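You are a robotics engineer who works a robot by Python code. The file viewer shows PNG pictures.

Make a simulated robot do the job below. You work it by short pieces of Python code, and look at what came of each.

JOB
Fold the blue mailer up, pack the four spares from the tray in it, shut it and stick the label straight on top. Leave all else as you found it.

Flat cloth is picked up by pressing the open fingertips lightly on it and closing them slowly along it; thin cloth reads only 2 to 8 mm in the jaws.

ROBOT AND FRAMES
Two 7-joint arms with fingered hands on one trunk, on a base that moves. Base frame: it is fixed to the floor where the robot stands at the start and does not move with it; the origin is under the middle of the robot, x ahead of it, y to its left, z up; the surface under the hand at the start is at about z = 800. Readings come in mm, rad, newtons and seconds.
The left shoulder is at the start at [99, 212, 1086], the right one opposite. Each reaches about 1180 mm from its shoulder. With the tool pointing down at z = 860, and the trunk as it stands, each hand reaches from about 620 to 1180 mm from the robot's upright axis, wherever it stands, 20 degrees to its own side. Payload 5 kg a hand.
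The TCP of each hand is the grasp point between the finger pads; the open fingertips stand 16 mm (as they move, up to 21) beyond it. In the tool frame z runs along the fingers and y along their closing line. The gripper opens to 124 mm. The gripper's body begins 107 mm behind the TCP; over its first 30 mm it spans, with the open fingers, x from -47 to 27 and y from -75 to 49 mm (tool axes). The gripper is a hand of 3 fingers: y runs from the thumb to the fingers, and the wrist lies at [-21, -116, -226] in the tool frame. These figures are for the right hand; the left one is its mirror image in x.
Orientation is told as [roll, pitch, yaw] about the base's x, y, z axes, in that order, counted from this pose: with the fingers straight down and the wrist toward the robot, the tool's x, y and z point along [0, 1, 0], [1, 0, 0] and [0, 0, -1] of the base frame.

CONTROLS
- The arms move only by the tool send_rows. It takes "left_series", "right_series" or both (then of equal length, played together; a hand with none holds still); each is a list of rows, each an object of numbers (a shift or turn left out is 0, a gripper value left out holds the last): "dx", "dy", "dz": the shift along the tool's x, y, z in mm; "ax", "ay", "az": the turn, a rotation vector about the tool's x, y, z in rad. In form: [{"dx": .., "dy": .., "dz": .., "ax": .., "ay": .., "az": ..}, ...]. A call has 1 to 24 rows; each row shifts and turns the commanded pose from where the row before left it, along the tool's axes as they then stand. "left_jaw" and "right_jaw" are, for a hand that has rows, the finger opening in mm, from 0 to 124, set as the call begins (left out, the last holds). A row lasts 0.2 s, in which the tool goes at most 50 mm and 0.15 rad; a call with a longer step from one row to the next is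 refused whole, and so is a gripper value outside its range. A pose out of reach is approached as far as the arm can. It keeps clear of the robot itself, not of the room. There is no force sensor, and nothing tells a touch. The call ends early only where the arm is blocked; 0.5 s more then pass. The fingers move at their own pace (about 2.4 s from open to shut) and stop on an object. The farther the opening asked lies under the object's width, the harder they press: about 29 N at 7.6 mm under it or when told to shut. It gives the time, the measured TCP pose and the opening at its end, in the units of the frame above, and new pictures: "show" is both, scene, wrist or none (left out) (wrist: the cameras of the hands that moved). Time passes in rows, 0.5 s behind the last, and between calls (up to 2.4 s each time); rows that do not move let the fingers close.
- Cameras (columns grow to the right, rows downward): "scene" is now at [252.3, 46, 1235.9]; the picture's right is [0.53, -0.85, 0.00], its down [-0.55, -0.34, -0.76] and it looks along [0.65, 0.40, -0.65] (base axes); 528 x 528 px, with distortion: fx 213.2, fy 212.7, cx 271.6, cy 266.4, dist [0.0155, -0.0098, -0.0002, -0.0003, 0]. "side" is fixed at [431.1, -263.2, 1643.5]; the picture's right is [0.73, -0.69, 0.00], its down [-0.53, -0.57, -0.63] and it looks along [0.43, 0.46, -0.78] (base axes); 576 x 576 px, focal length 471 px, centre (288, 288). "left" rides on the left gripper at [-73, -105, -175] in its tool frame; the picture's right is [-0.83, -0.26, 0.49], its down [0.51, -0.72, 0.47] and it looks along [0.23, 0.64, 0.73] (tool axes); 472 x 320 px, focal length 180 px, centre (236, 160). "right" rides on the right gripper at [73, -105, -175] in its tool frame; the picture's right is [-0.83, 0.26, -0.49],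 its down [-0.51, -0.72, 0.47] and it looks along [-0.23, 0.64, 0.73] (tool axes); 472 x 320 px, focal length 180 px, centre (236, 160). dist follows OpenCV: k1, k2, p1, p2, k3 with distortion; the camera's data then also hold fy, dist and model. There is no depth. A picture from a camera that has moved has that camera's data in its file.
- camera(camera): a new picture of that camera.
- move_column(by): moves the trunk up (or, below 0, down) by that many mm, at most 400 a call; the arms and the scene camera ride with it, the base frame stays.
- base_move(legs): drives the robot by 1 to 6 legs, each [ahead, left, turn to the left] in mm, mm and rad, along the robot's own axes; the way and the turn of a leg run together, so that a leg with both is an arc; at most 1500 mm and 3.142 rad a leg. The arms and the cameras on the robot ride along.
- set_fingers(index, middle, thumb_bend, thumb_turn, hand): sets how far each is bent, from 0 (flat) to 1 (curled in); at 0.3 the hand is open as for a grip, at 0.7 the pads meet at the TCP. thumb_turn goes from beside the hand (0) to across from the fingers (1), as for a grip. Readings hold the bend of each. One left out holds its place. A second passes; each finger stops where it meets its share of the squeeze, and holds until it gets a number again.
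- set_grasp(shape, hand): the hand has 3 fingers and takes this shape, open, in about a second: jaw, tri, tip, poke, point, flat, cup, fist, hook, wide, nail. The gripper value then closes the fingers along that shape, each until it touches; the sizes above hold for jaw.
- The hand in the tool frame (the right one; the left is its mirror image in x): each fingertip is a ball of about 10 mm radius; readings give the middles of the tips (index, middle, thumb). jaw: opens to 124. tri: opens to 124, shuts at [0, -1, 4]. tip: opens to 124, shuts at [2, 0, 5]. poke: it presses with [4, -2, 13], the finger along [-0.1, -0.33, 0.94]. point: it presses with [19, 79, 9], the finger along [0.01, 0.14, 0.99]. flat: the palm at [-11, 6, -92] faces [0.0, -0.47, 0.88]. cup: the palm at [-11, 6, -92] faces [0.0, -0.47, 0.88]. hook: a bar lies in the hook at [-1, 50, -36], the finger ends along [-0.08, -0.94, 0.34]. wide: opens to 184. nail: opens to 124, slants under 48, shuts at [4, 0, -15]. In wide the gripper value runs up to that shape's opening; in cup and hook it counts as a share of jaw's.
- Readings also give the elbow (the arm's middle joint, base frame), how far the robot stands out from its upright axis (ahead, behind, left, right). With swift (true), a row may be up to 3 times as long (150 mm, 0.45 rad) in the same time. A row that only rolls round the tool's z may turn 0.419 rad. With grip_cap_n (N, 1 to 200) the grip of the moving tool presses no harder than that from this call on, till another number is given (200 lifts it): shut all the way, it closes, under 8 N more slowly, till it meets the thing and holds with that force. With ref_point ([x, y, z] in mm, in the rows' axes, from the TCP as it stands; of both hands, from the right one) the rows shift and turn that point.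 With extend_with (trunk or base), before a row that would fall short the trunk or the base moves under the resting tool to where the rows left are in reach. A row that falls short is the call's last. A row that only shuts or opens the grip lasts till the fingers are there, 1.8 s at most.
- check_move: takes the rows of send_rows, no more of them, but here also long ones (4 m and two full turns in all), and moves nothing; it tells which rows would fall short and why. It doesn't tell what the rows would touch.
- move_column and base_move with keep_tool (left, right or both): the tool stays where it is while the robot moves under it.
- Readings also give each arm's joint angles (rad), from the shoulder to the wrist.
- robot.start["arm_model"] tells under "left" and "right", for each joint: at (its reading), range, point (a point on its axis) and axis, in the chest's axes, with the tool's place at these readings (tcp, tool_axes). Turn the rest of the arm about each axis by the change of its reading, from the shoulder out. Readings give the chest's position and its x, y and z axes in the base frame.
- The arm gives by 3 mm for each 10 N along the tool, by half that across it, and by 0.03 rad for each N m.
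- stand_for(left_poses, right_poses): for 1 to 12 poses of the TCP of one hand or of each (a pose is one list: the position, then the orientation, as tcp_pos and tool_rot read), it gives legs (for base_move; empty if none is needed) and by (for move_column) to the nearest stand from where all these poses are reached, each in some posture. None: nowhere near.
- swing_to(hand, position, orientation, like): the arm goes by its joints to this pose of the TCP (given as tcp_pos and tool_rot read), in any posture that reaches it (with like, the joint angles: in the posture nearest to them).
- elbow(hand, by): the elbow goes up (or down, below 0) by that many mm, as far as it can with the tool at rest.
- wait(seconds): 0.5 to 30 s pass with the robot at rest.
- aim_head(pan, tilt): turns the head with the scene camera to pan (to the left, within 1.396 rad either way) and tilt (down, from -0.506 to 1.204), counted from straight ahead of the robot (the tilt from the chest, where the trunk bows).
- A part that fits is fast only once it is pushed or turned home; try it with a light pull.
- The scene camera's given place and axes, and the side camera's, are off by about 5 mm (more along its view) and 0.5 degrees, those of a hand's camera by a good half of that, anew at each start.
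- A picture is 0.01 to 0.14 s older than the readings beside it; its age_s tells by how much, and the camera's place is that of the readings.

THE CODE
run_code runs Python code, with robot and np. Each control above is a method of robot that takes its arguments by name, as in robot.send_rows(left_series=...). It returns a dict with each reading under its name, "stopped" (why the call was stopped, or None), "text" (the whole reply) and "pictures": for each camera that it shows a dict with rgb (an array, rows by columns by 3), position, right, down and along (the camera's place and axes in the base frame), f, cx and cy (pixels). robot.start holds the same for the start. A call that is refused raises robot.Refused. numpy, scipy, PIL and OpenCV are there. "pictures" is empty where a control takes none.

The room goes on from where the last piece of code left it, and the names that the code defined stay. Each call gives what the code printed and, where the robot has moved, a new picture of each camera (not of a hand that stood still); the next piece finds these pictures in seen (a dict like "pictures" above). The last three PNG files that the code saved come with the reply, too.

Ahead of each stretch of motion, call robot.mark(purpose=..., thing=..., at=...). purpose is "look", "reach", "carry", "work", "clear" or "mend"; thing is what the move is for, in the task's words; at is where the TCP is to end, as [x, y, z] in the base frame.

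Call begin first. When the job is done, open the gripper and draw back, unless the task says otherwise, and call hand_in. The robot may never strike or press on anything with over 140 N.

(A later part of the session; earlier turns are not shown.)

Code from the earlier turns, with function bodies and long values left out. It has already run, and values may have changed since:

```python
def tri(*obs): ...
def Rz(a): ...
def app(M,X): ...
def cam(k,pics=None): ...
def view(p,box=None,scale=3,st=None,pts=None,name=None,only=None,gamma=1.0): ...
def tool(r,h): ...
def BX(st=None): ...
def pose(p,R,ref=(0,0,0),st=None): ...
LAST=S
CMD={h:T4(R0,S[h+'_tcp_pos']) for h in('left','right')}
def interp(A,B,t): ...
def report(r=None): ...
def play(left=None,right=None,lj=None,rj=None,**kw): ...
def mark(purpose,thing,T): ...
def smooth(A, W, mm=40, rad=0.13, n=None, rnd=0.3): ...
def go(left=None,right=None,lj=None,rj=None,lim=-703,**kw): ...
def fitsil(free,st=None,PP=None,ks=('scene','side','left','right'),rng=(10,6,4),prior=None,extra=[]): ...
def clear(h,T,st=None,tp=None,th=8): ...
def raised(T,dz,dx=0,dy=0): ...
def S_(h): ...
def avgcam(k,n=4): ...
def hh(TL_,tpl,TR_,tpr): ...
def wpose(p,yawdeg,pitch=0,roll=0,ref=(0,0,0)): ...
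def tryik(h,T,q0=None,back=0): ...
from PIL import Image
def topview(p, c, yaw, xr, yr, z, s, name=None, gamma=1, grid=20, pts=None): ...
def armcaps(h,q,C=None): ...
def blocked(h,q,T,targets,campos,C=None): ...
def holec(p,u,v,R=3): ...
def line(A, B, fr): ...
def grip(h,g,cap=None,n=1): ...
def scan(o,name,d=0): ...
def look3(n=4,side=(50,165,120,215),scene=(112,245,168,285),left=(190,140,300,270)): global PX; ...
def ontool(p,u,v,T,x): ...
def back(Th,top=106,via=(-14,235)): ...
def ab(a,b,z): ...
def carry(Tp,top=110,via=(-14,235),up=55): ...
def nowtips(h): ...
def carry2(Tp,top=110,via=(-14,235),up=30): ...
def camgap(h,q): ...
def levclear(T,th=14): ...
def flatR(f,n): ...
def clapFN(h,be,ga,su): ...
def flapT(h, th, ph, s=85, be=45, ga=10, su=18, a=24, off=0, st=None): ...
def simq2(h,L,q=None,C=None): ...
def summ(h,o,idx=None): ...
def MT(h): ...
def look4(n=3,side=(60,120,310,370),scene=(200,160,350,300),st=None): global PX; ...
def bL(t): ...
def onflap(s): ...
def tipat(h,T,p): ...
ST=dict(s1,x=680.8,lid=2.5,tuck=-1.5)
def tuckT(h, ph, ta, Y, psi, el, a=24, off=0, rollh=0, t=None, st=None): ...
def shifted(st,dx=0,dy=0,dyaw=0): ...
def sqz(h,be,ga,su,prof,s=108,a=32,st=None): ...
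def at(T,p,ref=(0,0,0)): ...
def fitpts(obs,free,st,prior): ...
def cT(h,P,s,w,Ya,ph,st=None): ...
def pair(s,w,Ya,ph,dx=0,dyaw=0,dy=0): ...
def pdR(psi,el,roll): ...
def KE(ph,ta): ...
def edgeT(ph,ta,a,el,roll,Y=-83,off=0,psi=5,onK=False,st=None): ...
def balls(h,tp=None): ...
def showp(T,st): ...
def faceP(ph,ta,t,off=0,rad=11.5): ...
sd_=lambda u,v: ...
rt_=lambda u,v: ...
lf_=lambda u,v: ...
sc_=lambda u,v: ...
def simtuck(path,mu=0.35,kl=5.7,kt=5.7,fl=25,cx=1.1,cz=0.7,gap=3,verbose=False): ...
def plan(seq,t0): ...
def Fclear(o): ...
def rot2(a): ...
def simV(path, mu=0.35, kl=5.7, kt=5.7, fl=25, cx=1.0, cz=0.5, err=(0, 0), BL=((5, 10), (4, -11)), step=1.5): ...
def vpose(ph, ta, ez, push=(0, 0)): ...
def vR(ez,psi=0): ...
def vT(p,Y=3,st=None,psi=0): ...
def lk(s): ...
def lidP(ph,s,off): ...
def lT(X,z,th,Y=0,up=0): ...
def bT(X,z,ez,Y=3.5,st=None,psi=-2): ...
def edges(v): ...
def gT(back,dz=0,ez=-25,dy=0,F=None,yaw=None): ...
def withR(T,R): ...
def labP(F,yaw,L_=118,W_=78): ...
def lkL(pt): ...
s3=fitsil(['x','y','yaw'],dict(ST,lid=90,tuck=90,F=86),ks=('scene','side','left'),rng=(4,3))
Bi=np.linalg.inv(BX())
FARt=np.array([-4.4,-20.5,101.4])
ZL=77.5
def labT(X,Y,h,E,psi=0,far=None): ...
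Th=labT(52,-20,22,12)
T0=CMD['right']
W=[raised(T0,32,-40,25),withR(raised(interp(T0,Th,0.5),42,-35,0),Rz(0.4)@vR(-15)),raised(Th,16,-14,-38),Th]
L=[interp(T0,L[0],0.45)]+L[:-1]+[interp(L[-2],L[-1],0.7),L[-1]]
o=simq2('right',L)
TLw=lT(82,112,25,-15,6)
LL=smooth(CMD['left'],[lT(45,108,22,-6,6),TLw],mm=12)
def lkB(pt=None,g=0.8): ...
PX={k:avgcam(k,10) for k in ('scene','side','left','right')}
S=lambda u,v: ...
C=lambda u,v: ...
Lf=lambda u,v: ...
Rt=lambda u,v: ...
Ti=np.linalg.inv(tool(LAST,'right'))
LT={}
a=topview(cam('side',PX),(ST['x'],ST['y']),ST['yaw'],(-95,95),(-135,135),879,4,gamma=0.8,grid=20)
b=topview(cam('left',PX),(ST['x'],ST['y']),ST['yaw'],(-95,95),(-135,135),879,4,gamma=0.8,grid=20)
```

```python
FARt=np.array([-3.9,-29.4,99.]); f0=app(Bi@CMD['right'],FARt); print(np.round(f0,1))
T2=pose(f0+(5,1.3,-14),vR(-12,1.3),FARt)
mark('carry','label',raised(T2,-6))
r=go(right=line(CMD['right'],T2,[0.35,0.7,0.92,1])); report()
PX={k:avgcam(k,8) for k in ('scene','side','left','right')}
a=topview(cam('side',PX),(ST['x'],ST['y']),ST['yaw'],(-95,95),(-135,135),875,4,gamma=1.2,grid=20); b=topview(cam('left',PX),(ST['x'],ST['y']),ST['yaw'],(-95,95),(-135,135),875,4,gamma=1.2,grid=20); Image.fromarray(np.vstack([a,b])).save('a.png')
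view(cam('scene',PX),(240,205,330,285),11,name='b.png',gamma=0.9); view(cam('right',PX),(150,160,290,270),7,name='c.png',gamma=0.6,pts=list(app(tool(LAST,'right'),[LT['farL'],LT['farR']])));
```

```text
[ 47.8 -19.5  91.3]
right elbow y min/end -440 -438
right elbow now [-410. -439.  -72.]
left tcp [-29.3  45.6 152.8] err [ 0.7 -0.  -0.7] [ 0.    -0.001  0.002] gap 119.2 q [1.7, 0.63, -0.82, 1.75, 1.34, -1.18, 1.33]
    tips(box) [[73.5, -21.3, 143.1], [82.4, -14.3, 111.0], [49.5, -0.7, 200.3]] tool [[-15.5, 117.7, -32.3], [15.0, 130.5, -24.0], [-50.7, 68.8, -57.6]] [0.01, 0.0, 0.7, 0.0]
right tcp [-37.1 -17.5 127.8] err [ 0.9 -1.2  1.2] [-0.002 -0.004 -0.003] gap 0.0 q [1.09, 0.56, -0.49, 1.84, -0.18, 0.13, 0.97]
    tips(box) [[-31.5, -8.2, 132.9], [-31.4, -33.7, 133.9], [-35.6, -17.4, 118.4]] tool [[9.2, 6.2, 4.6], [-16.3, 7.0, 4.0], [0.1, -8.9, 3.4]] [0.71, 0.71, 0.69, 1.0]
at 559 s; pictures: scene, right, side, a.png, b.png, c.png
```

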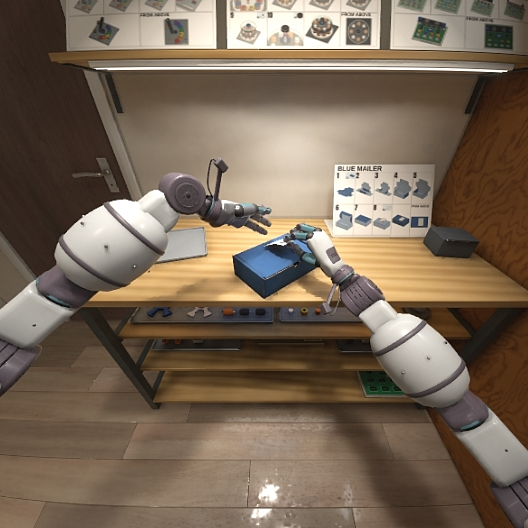

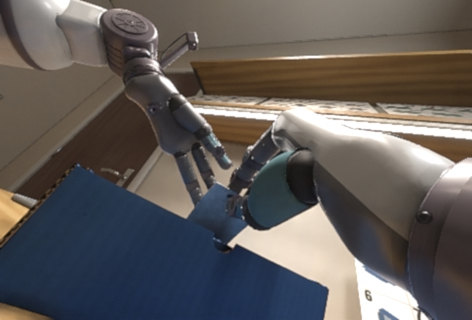

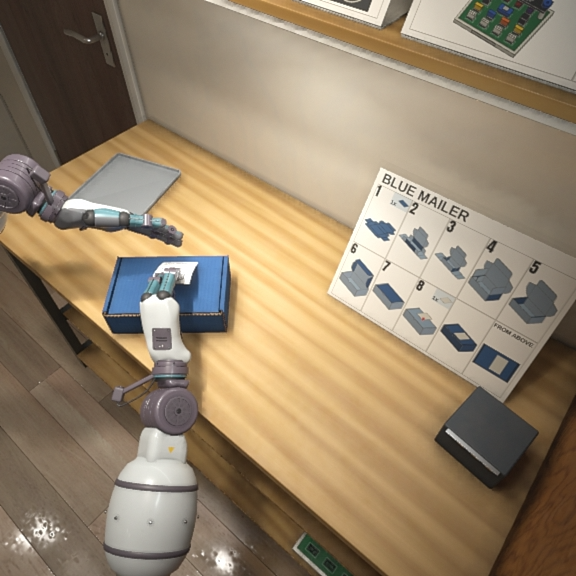

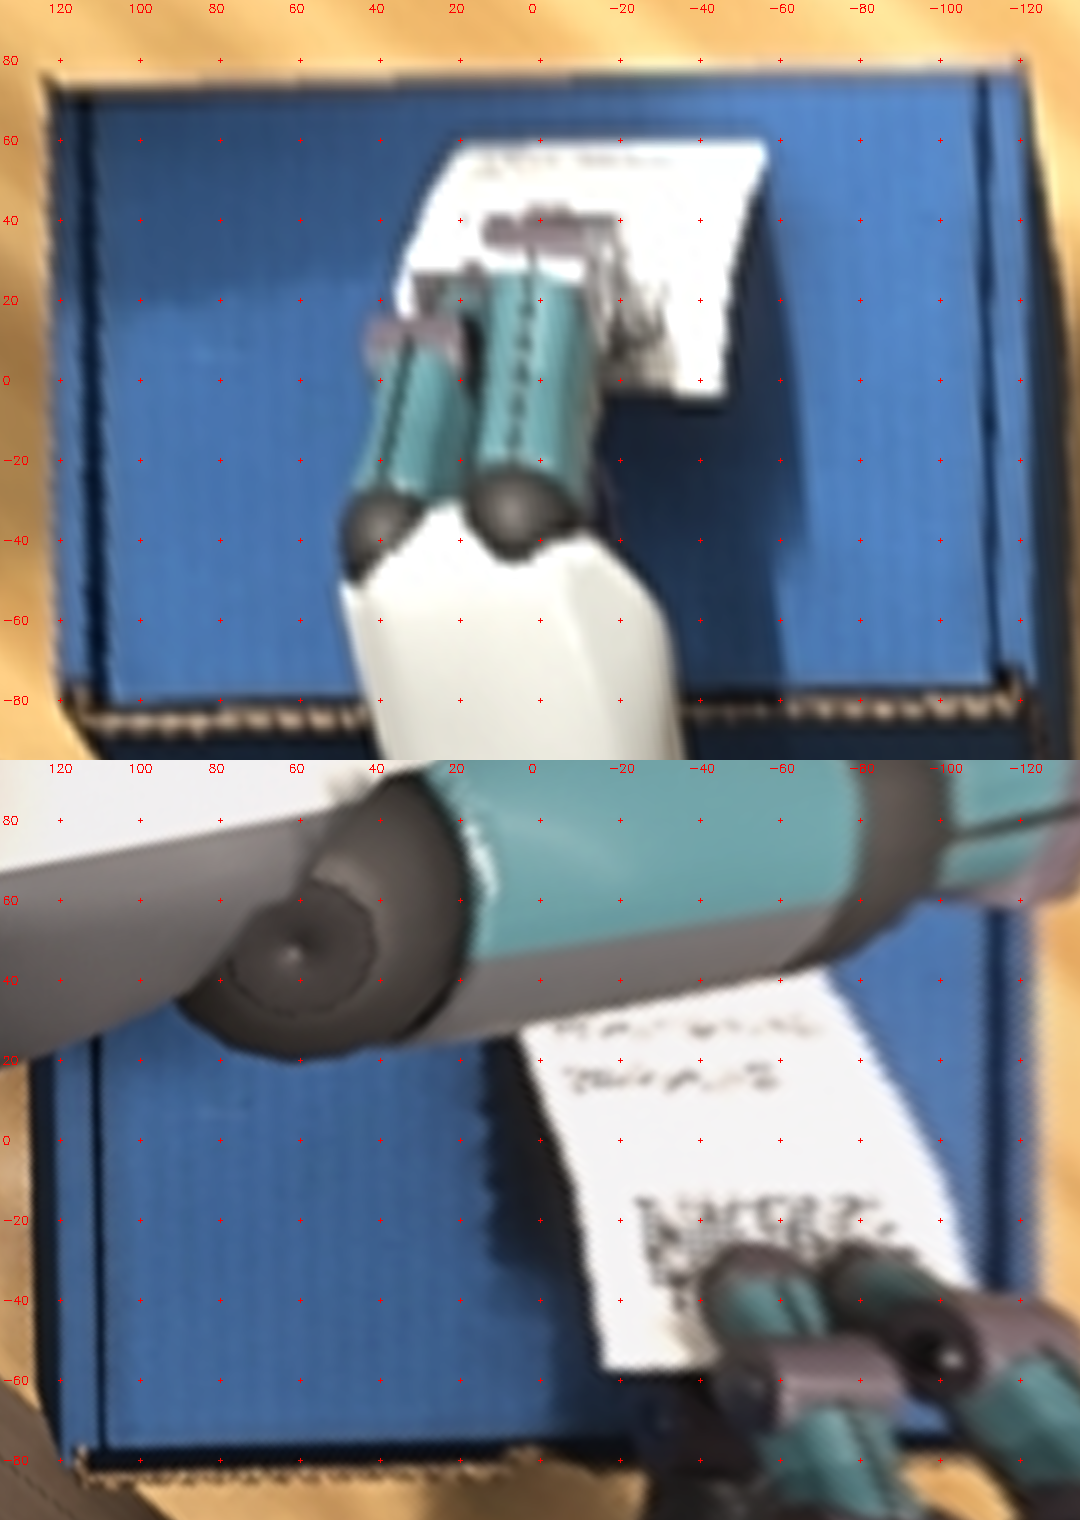

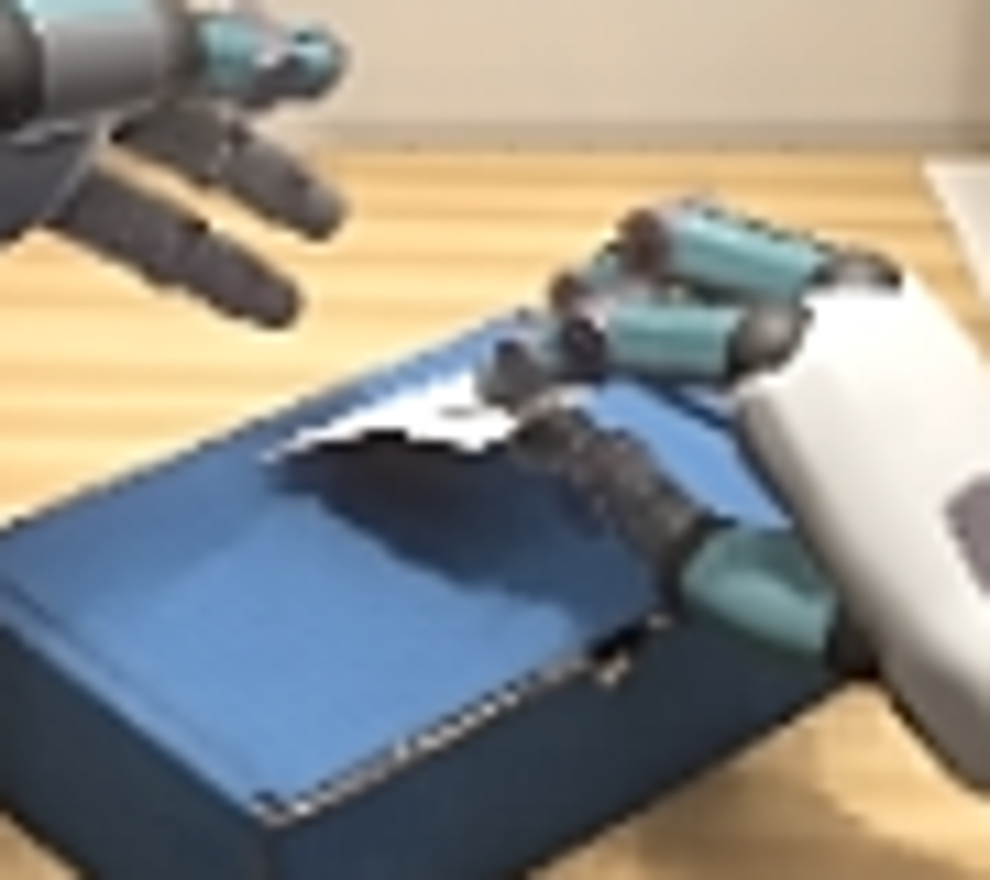

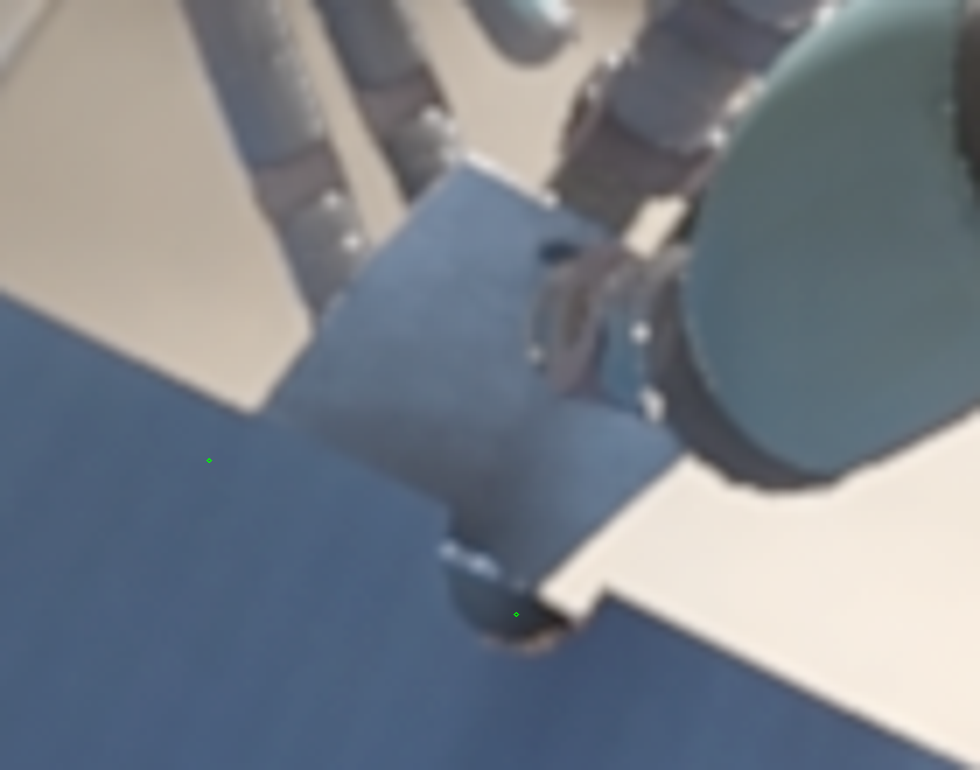

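```python
ZL=75.; PN=np.array([-3.,-1.5,4.]); p0=app(Bi@CMD['right'],PN)
T3=pose(p0+(0,0,-7),vR(-15,1.4),PN); LR=line(CMD['right'],T3,[0.35,0.7,1])
LL=smooth(CMD['left'],[lT(52,104,25,-19,6),lT(47,91,25,-20,6)],mm=13)+[lT(47,86,25,-20,6),lT(47,82.5,25,-20,6),lT(47,80,25,-20,6)]
print(len(LL),hh(LL[-1],'flat',T3,0),clear('left',LL[-1],tp='flat',th=8),'|',clear('right',T3,tp=0,th=12))
mark('work','label',LL[-1])
r=go(left=LL,right=LR); report()
def lkT():
    global PX
    PX={k:avgcam(k,5) for k in ('scene','side','left','right')}
    a=topview(cam('side',PX),(ST['x'],ST['y']),ST['yaw'],(-95,95),(-135,135),875,4,gamma=1.2,grid=20); b=topview(cam('left',PX),(ST['x'],ST['y']),ST['yaw'],(-95,95),(-135,135),875,4,gamma=1.2,grid=20); Image.fromarray(np.vstack([a,b])).save('a.png')
    view(cam('scene',PX),(230,205,330,295),10,name='b.png',gamma=0.9); view(cam('right',PX),(130,130,310,280),5.5,name='c.png',gamma=0.6)
lkT()
```

```text
7 Lth-RidxD +44 lid:mid-9 | F:thD+2 lid:thD-3 tuck:thD-3
right elbow y min/end -456 -456
right elbow now [-406. -454.  -54.]
left tcp [-63.8  41.8 124.6] err [1.2 1.2 3.1] [-0.01  -0.014  0.004] gap 119.2 q [1.65, 0.63, -0.84, 1.82, 1.26, -1.14, 1.39]
    tips(box) [[39.2, -25.0, 117.0], [48.5, -20.3, 87.0], [14.5, -3.8, 173.7]] tool [[-15.5, 117.7, -32.3], [12.2, 131.0, -24.1], [-50.7, 68.8, -57.6]] [0.01, 0.0, 0.7, 0.0]
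right tcp [-38.4 -17.6 118.6] err [-0.5 -1.3 -1.2] [-0.004 -0.002 -0.005] gap 0.0 q [1.12, 0.61, -0.54, 1.85, -0.17, 0.08, 0.99]
    tips(box) [[-31.7, -9.7, 122.8], [-32.4, -33.8, 124.4], [-38.6, -17.4, 107.8]] tool [[7.8, 5.8, 5.5], [-16.3, 7.0, 4.0], [0.3, -10.5, 2.6]] [0.71, 0.71, 0.7, 1.0]
at 561 s; pictures: scene, right, left, side, a.png, b.png, c.png
```

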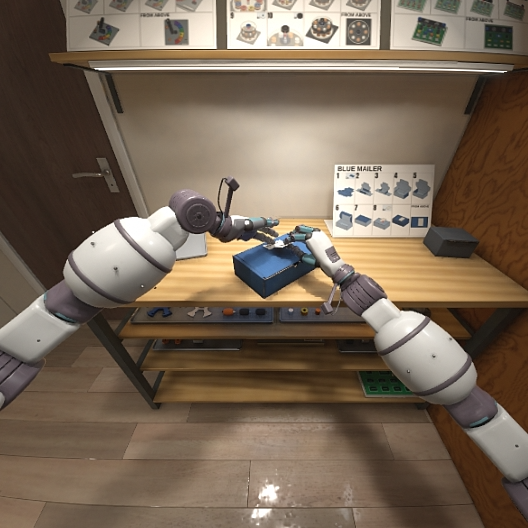

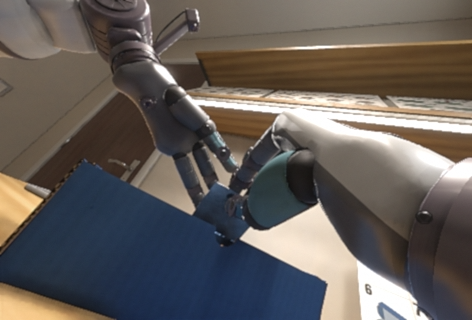

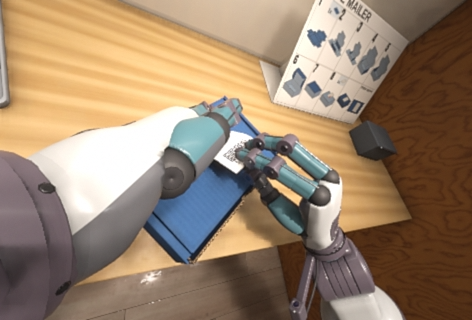

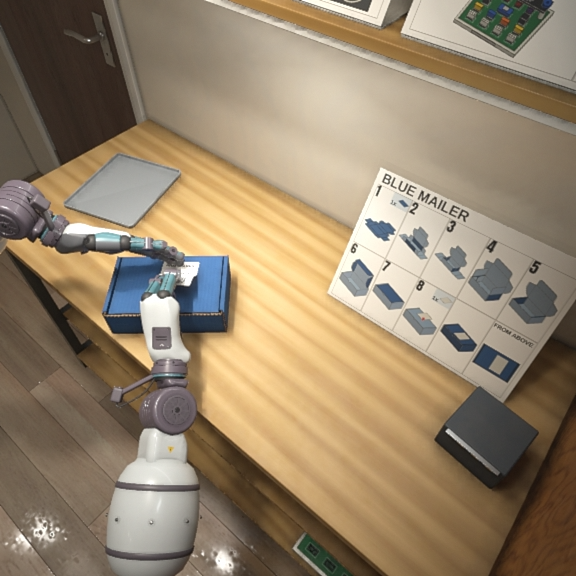

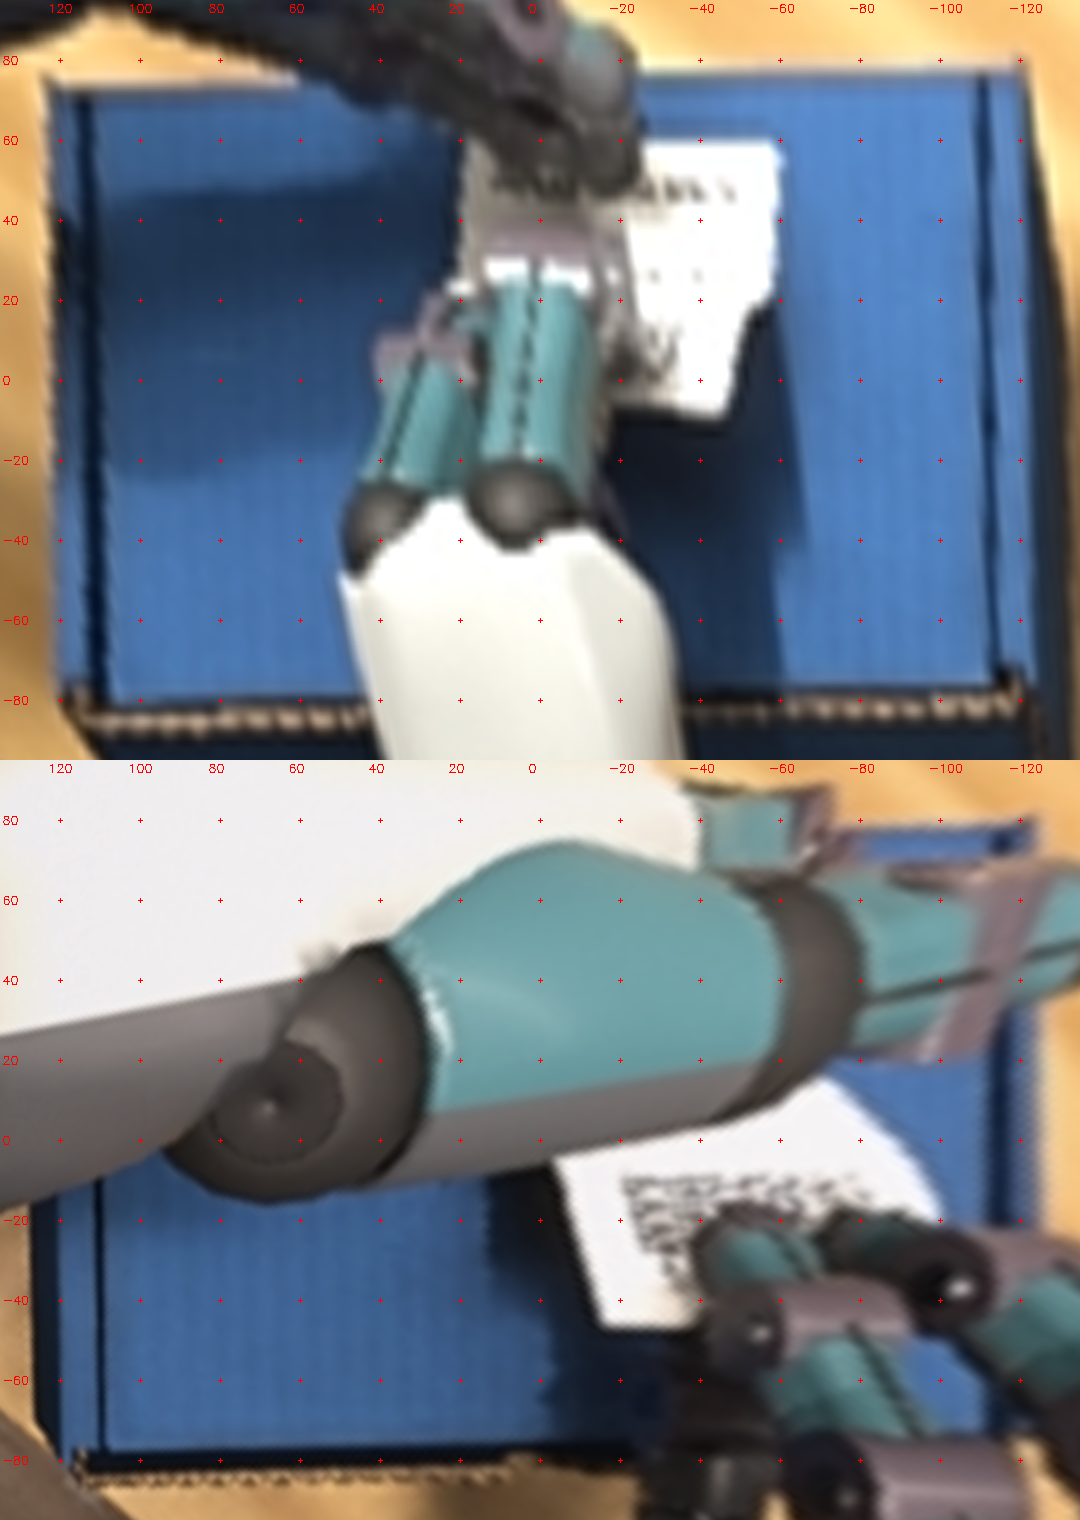

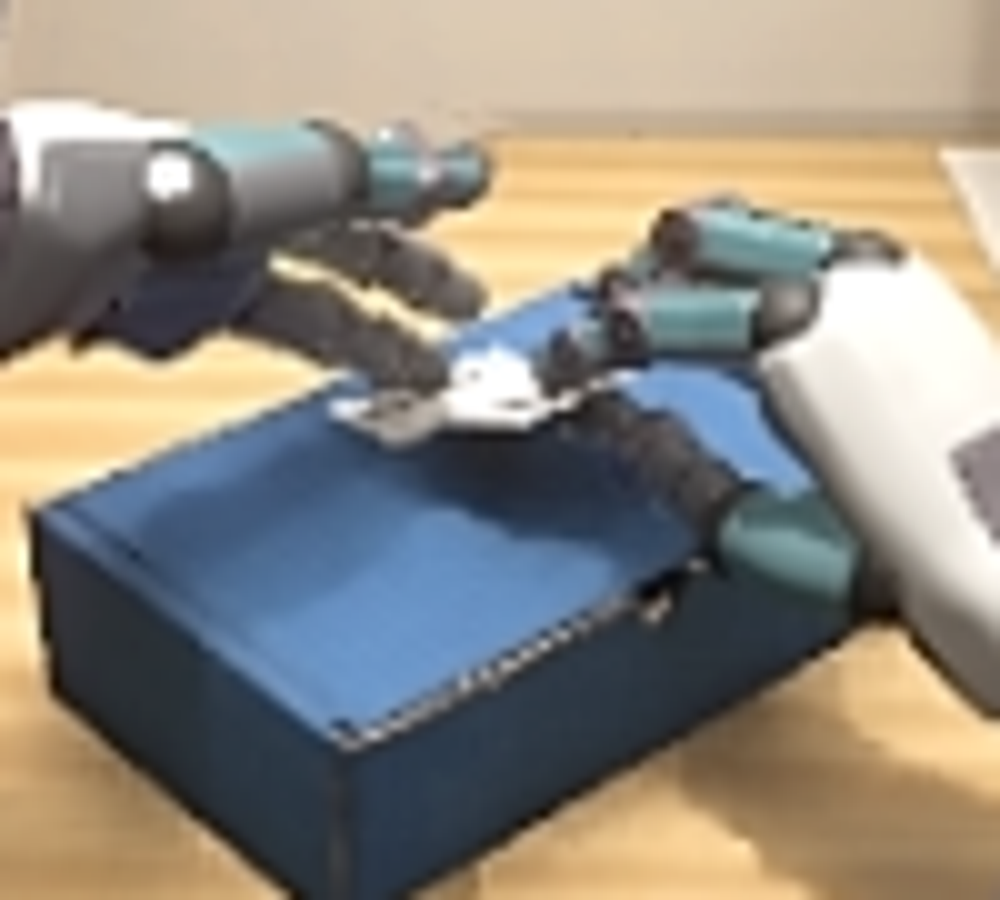

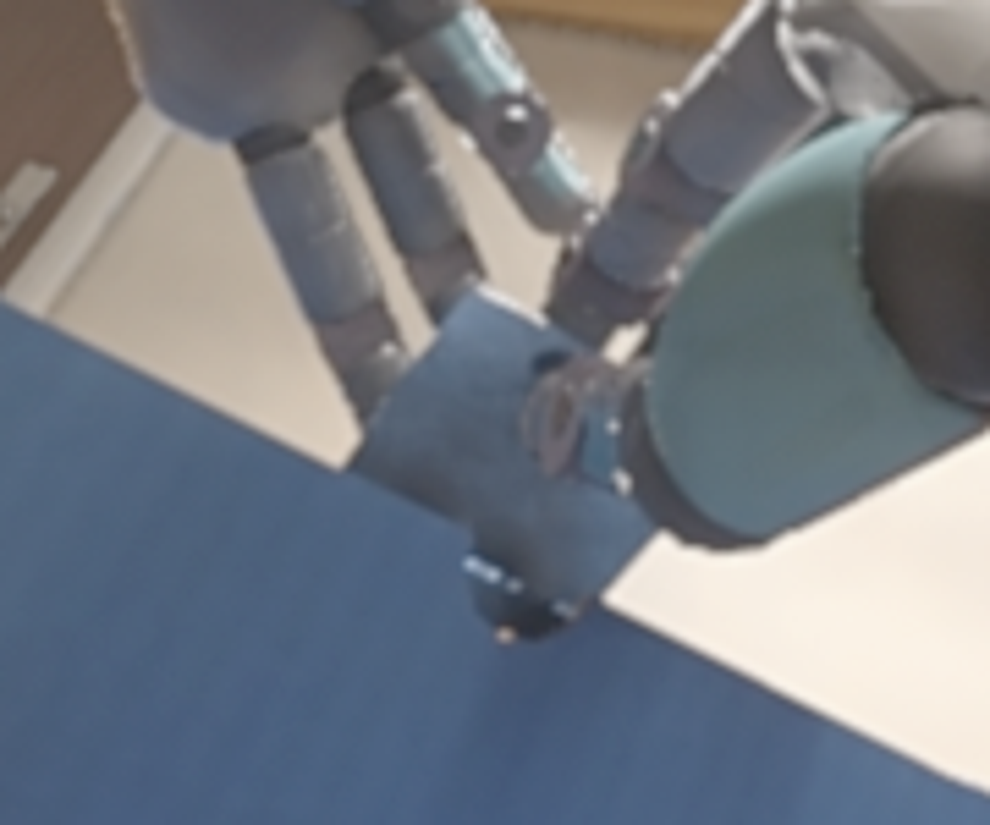

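```python
p0=app(Bi@CMD['right'],PN); T4_=pose(p0+(-62,0,12),vR(-24,1.4),PN)
mark('clear','label',T4_)
r=play(right=[CMD['right']],rj=12)
L=smooth(CMD['right'],[pose(p0+(-25,0,5),vR(-18,1.4),PN),T4_],mm=12,rad=0.05)
r=go(right=L); report(); lkT()
```

```text
right elbow y min/end -547 -547
right elbow now [-429. -542.   18.]
left tcp [-65.3  41.7 125.4] err [-0.2  1.1  3.9] [-0.016 -0.024 -0.005] gap 119.2 q [1.65, 0.63, -0.84, 1.82, 1.26, -1.14, 1.38]
    tips(box) [[37.3, -26.0, 119.2], [47.5, -19.9, 87.1], [12.1, -4.4, 175.5]] tool [[-15.5, 117.7, -32.3], [15.0, 131.0, -24.1], [-50.7, 68.8, -57.6]] [0.01, 0.0, 0.7, 0.0]
right tcp [-98.1 -17.3 133.3] err [ 1.4 -0.9  1. ] [-0.004 -0.007 -0.005] gap 13.2 q [1.18, 0.86, -0.64, 2.02, -0.06, -0.08, 1.08]
    tips(box) [[-88.0, -9.5, 145.3], [-87.5, -33.7, 145.1], [-102.3, -17.4, 115.9]] tool [[7.5, 15.1, 4.6], [-16.7, 14.8, 4.7], [0.0, -17.6, 3.1]] [0.67, 0.66, 0.65, 1.0]
at 565 s; pictures: scene, right, side, a.png, b.png, c.png
```

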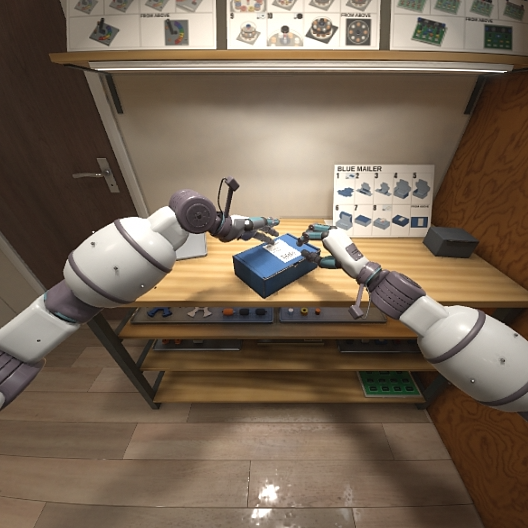

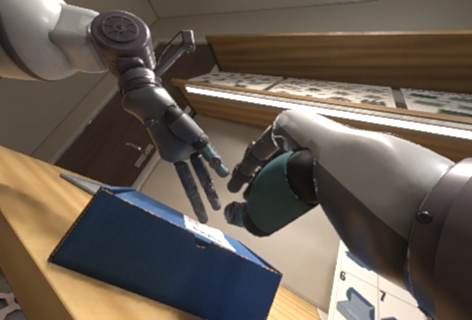

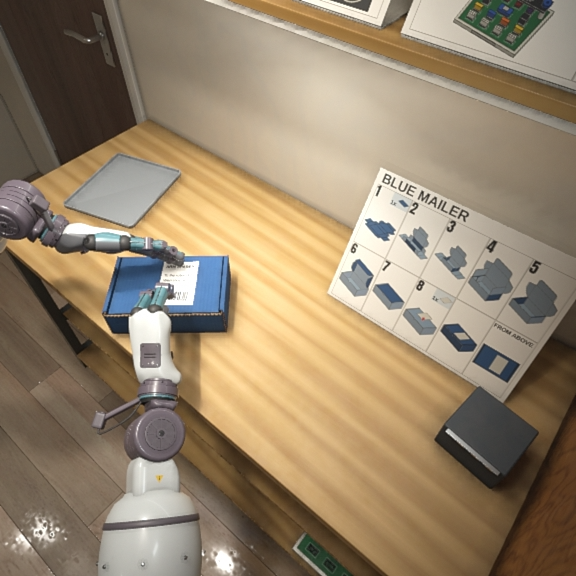

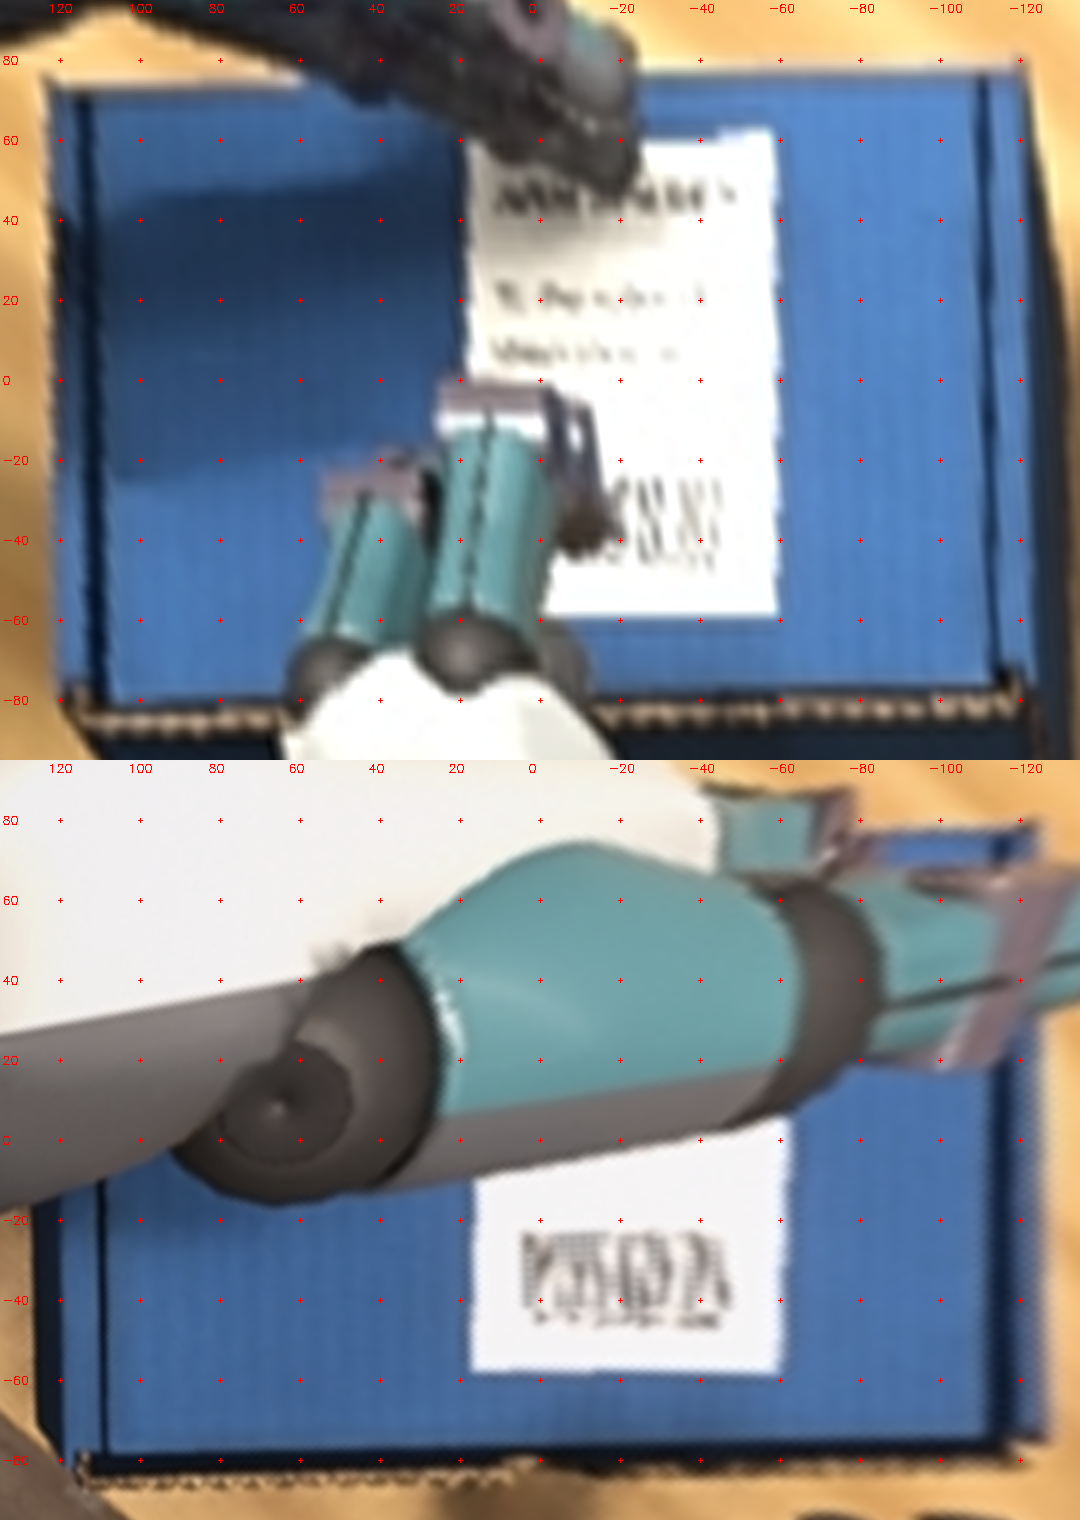

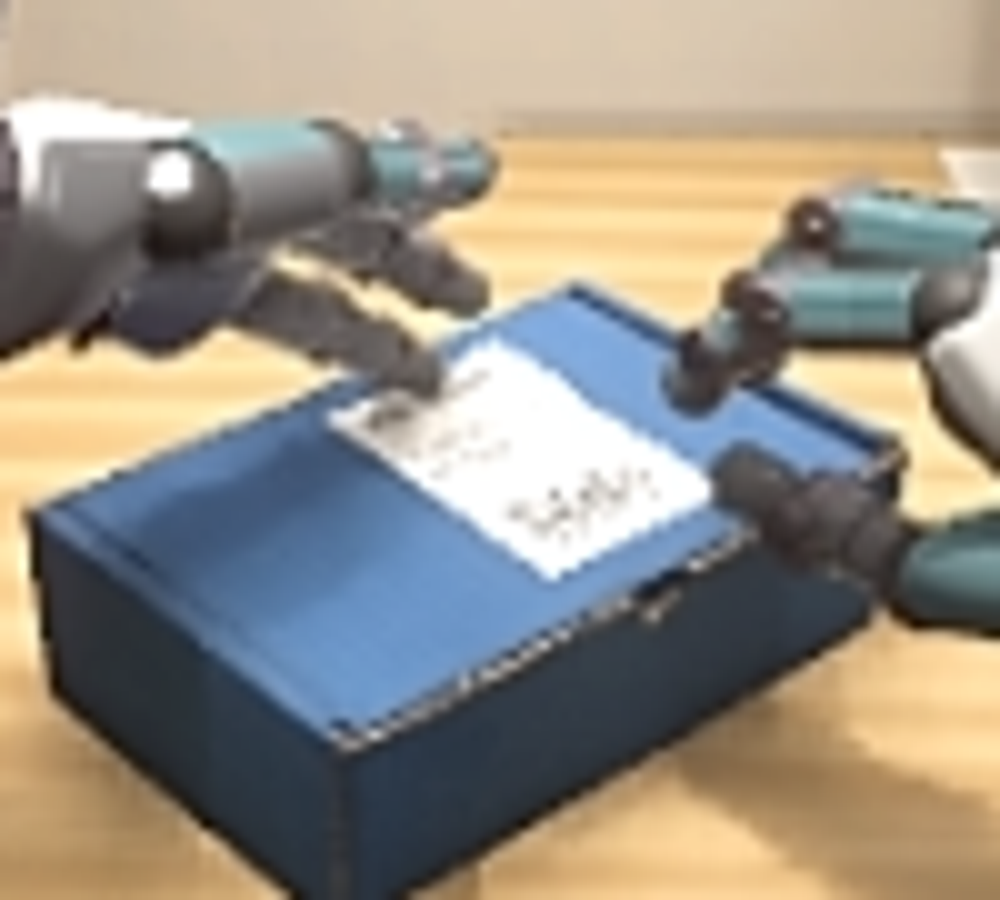

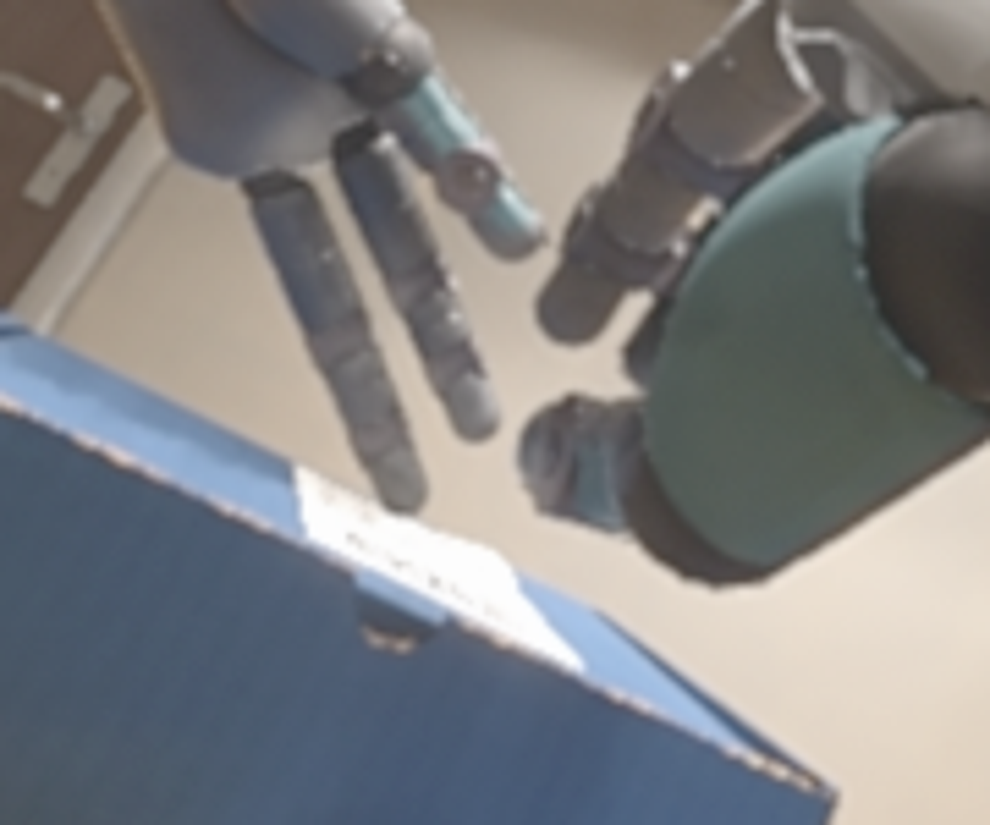

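```python
def dab(X0,X1,zp):
    return [lT(X0-2,90,25,-20,6),lT(X0*0.7+X1*0.3,98,25,-20.5,6),lT(X0*0.2+X1*0.8,97,25,-21,6),lT(X1,89,25,-21,6),lT(X1,82,25,-21,6),lT(X1,zp,25,-21,6),lT(X1,zp,25,-21,6),lT(X1,zp,25,-21,6)]
LL=dab(47,1,77.5)+dab(1,-39,76.5)
Tr=pose((-205,-75,165),vR(-32,-12),PN); LR=line(CMD['right'],Tr,[0.08,0.22,0.4,0.6,0.78,0.92,1])
print(summ('left',simq2('left',LL)),summ('right',simq2('right',LR)),hh(LL[-1],'flat',Tr,100),hh(LL[4],'flat',LR[4],40),clear('left',LL[-1],tp='flat',th=8))
mark('work','label',LL[-1])
r=go(left=LL,right=LR,rj=80); report(); lkT()
```

```text
e0.000 m0.54 elbY471 elbZ77..97 cam110 [1.63, 0.59, -0.89, 1.97, 1.15, -1.17, 1.58] e0.000 m0.27 elbY-623 elbZ26..105 cam110 [1.06, 1.15, -0.49, 2.24, 0.02, -0.36, 1.18] Lth-RidxT +111 Lth-RidxD +125 lid:mid-8
right elbow y min/end -624 -624
right elbow now [-505. -624.  108.]
left tcp [-150.6   40.   120.8] err [0.5 0.4 2.8] [-0.008 -0.018 -0.001] gap 119.2 q [1.63, 0.59, -0.89, 1.98, 1.13, -1.17, 1.58]
    tips(box) [[-47.9, -27.3, 113.4], [-38.4, -22.7, 83.2], [-72.7, -6.2, 170.0]] tool [[-15.5, 117.7, -32.3], [12.3, 131.2, -24.0], [-50.7, 68.8, -57.6]] [0.01, 0.0, 0.7, 0.0]
right tcp [-204.8  -72.   168.7] err [ 2.2 -0.5  0.3] [ 0.001 -0.004 -0.   ] gap 77.1 q [1.08, 1.16, -0.5, 2.24, -0.01, -0.36, 1.22]
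    tips(box) [[-174.0, -69.9, 207.2], [-178.8, -92.7, 206.9], [-229.1, -67.4, 123.9]] tool [[8.5, 48.3, 4.9], [-14.8, 48.1, 5.1], [-0.6, -51.1, 2.5]] [0.44, 0.44, 0.46, 0.99]
at 569 s; pictures: scene, right, left, side, a.png, b.png, c.png
```

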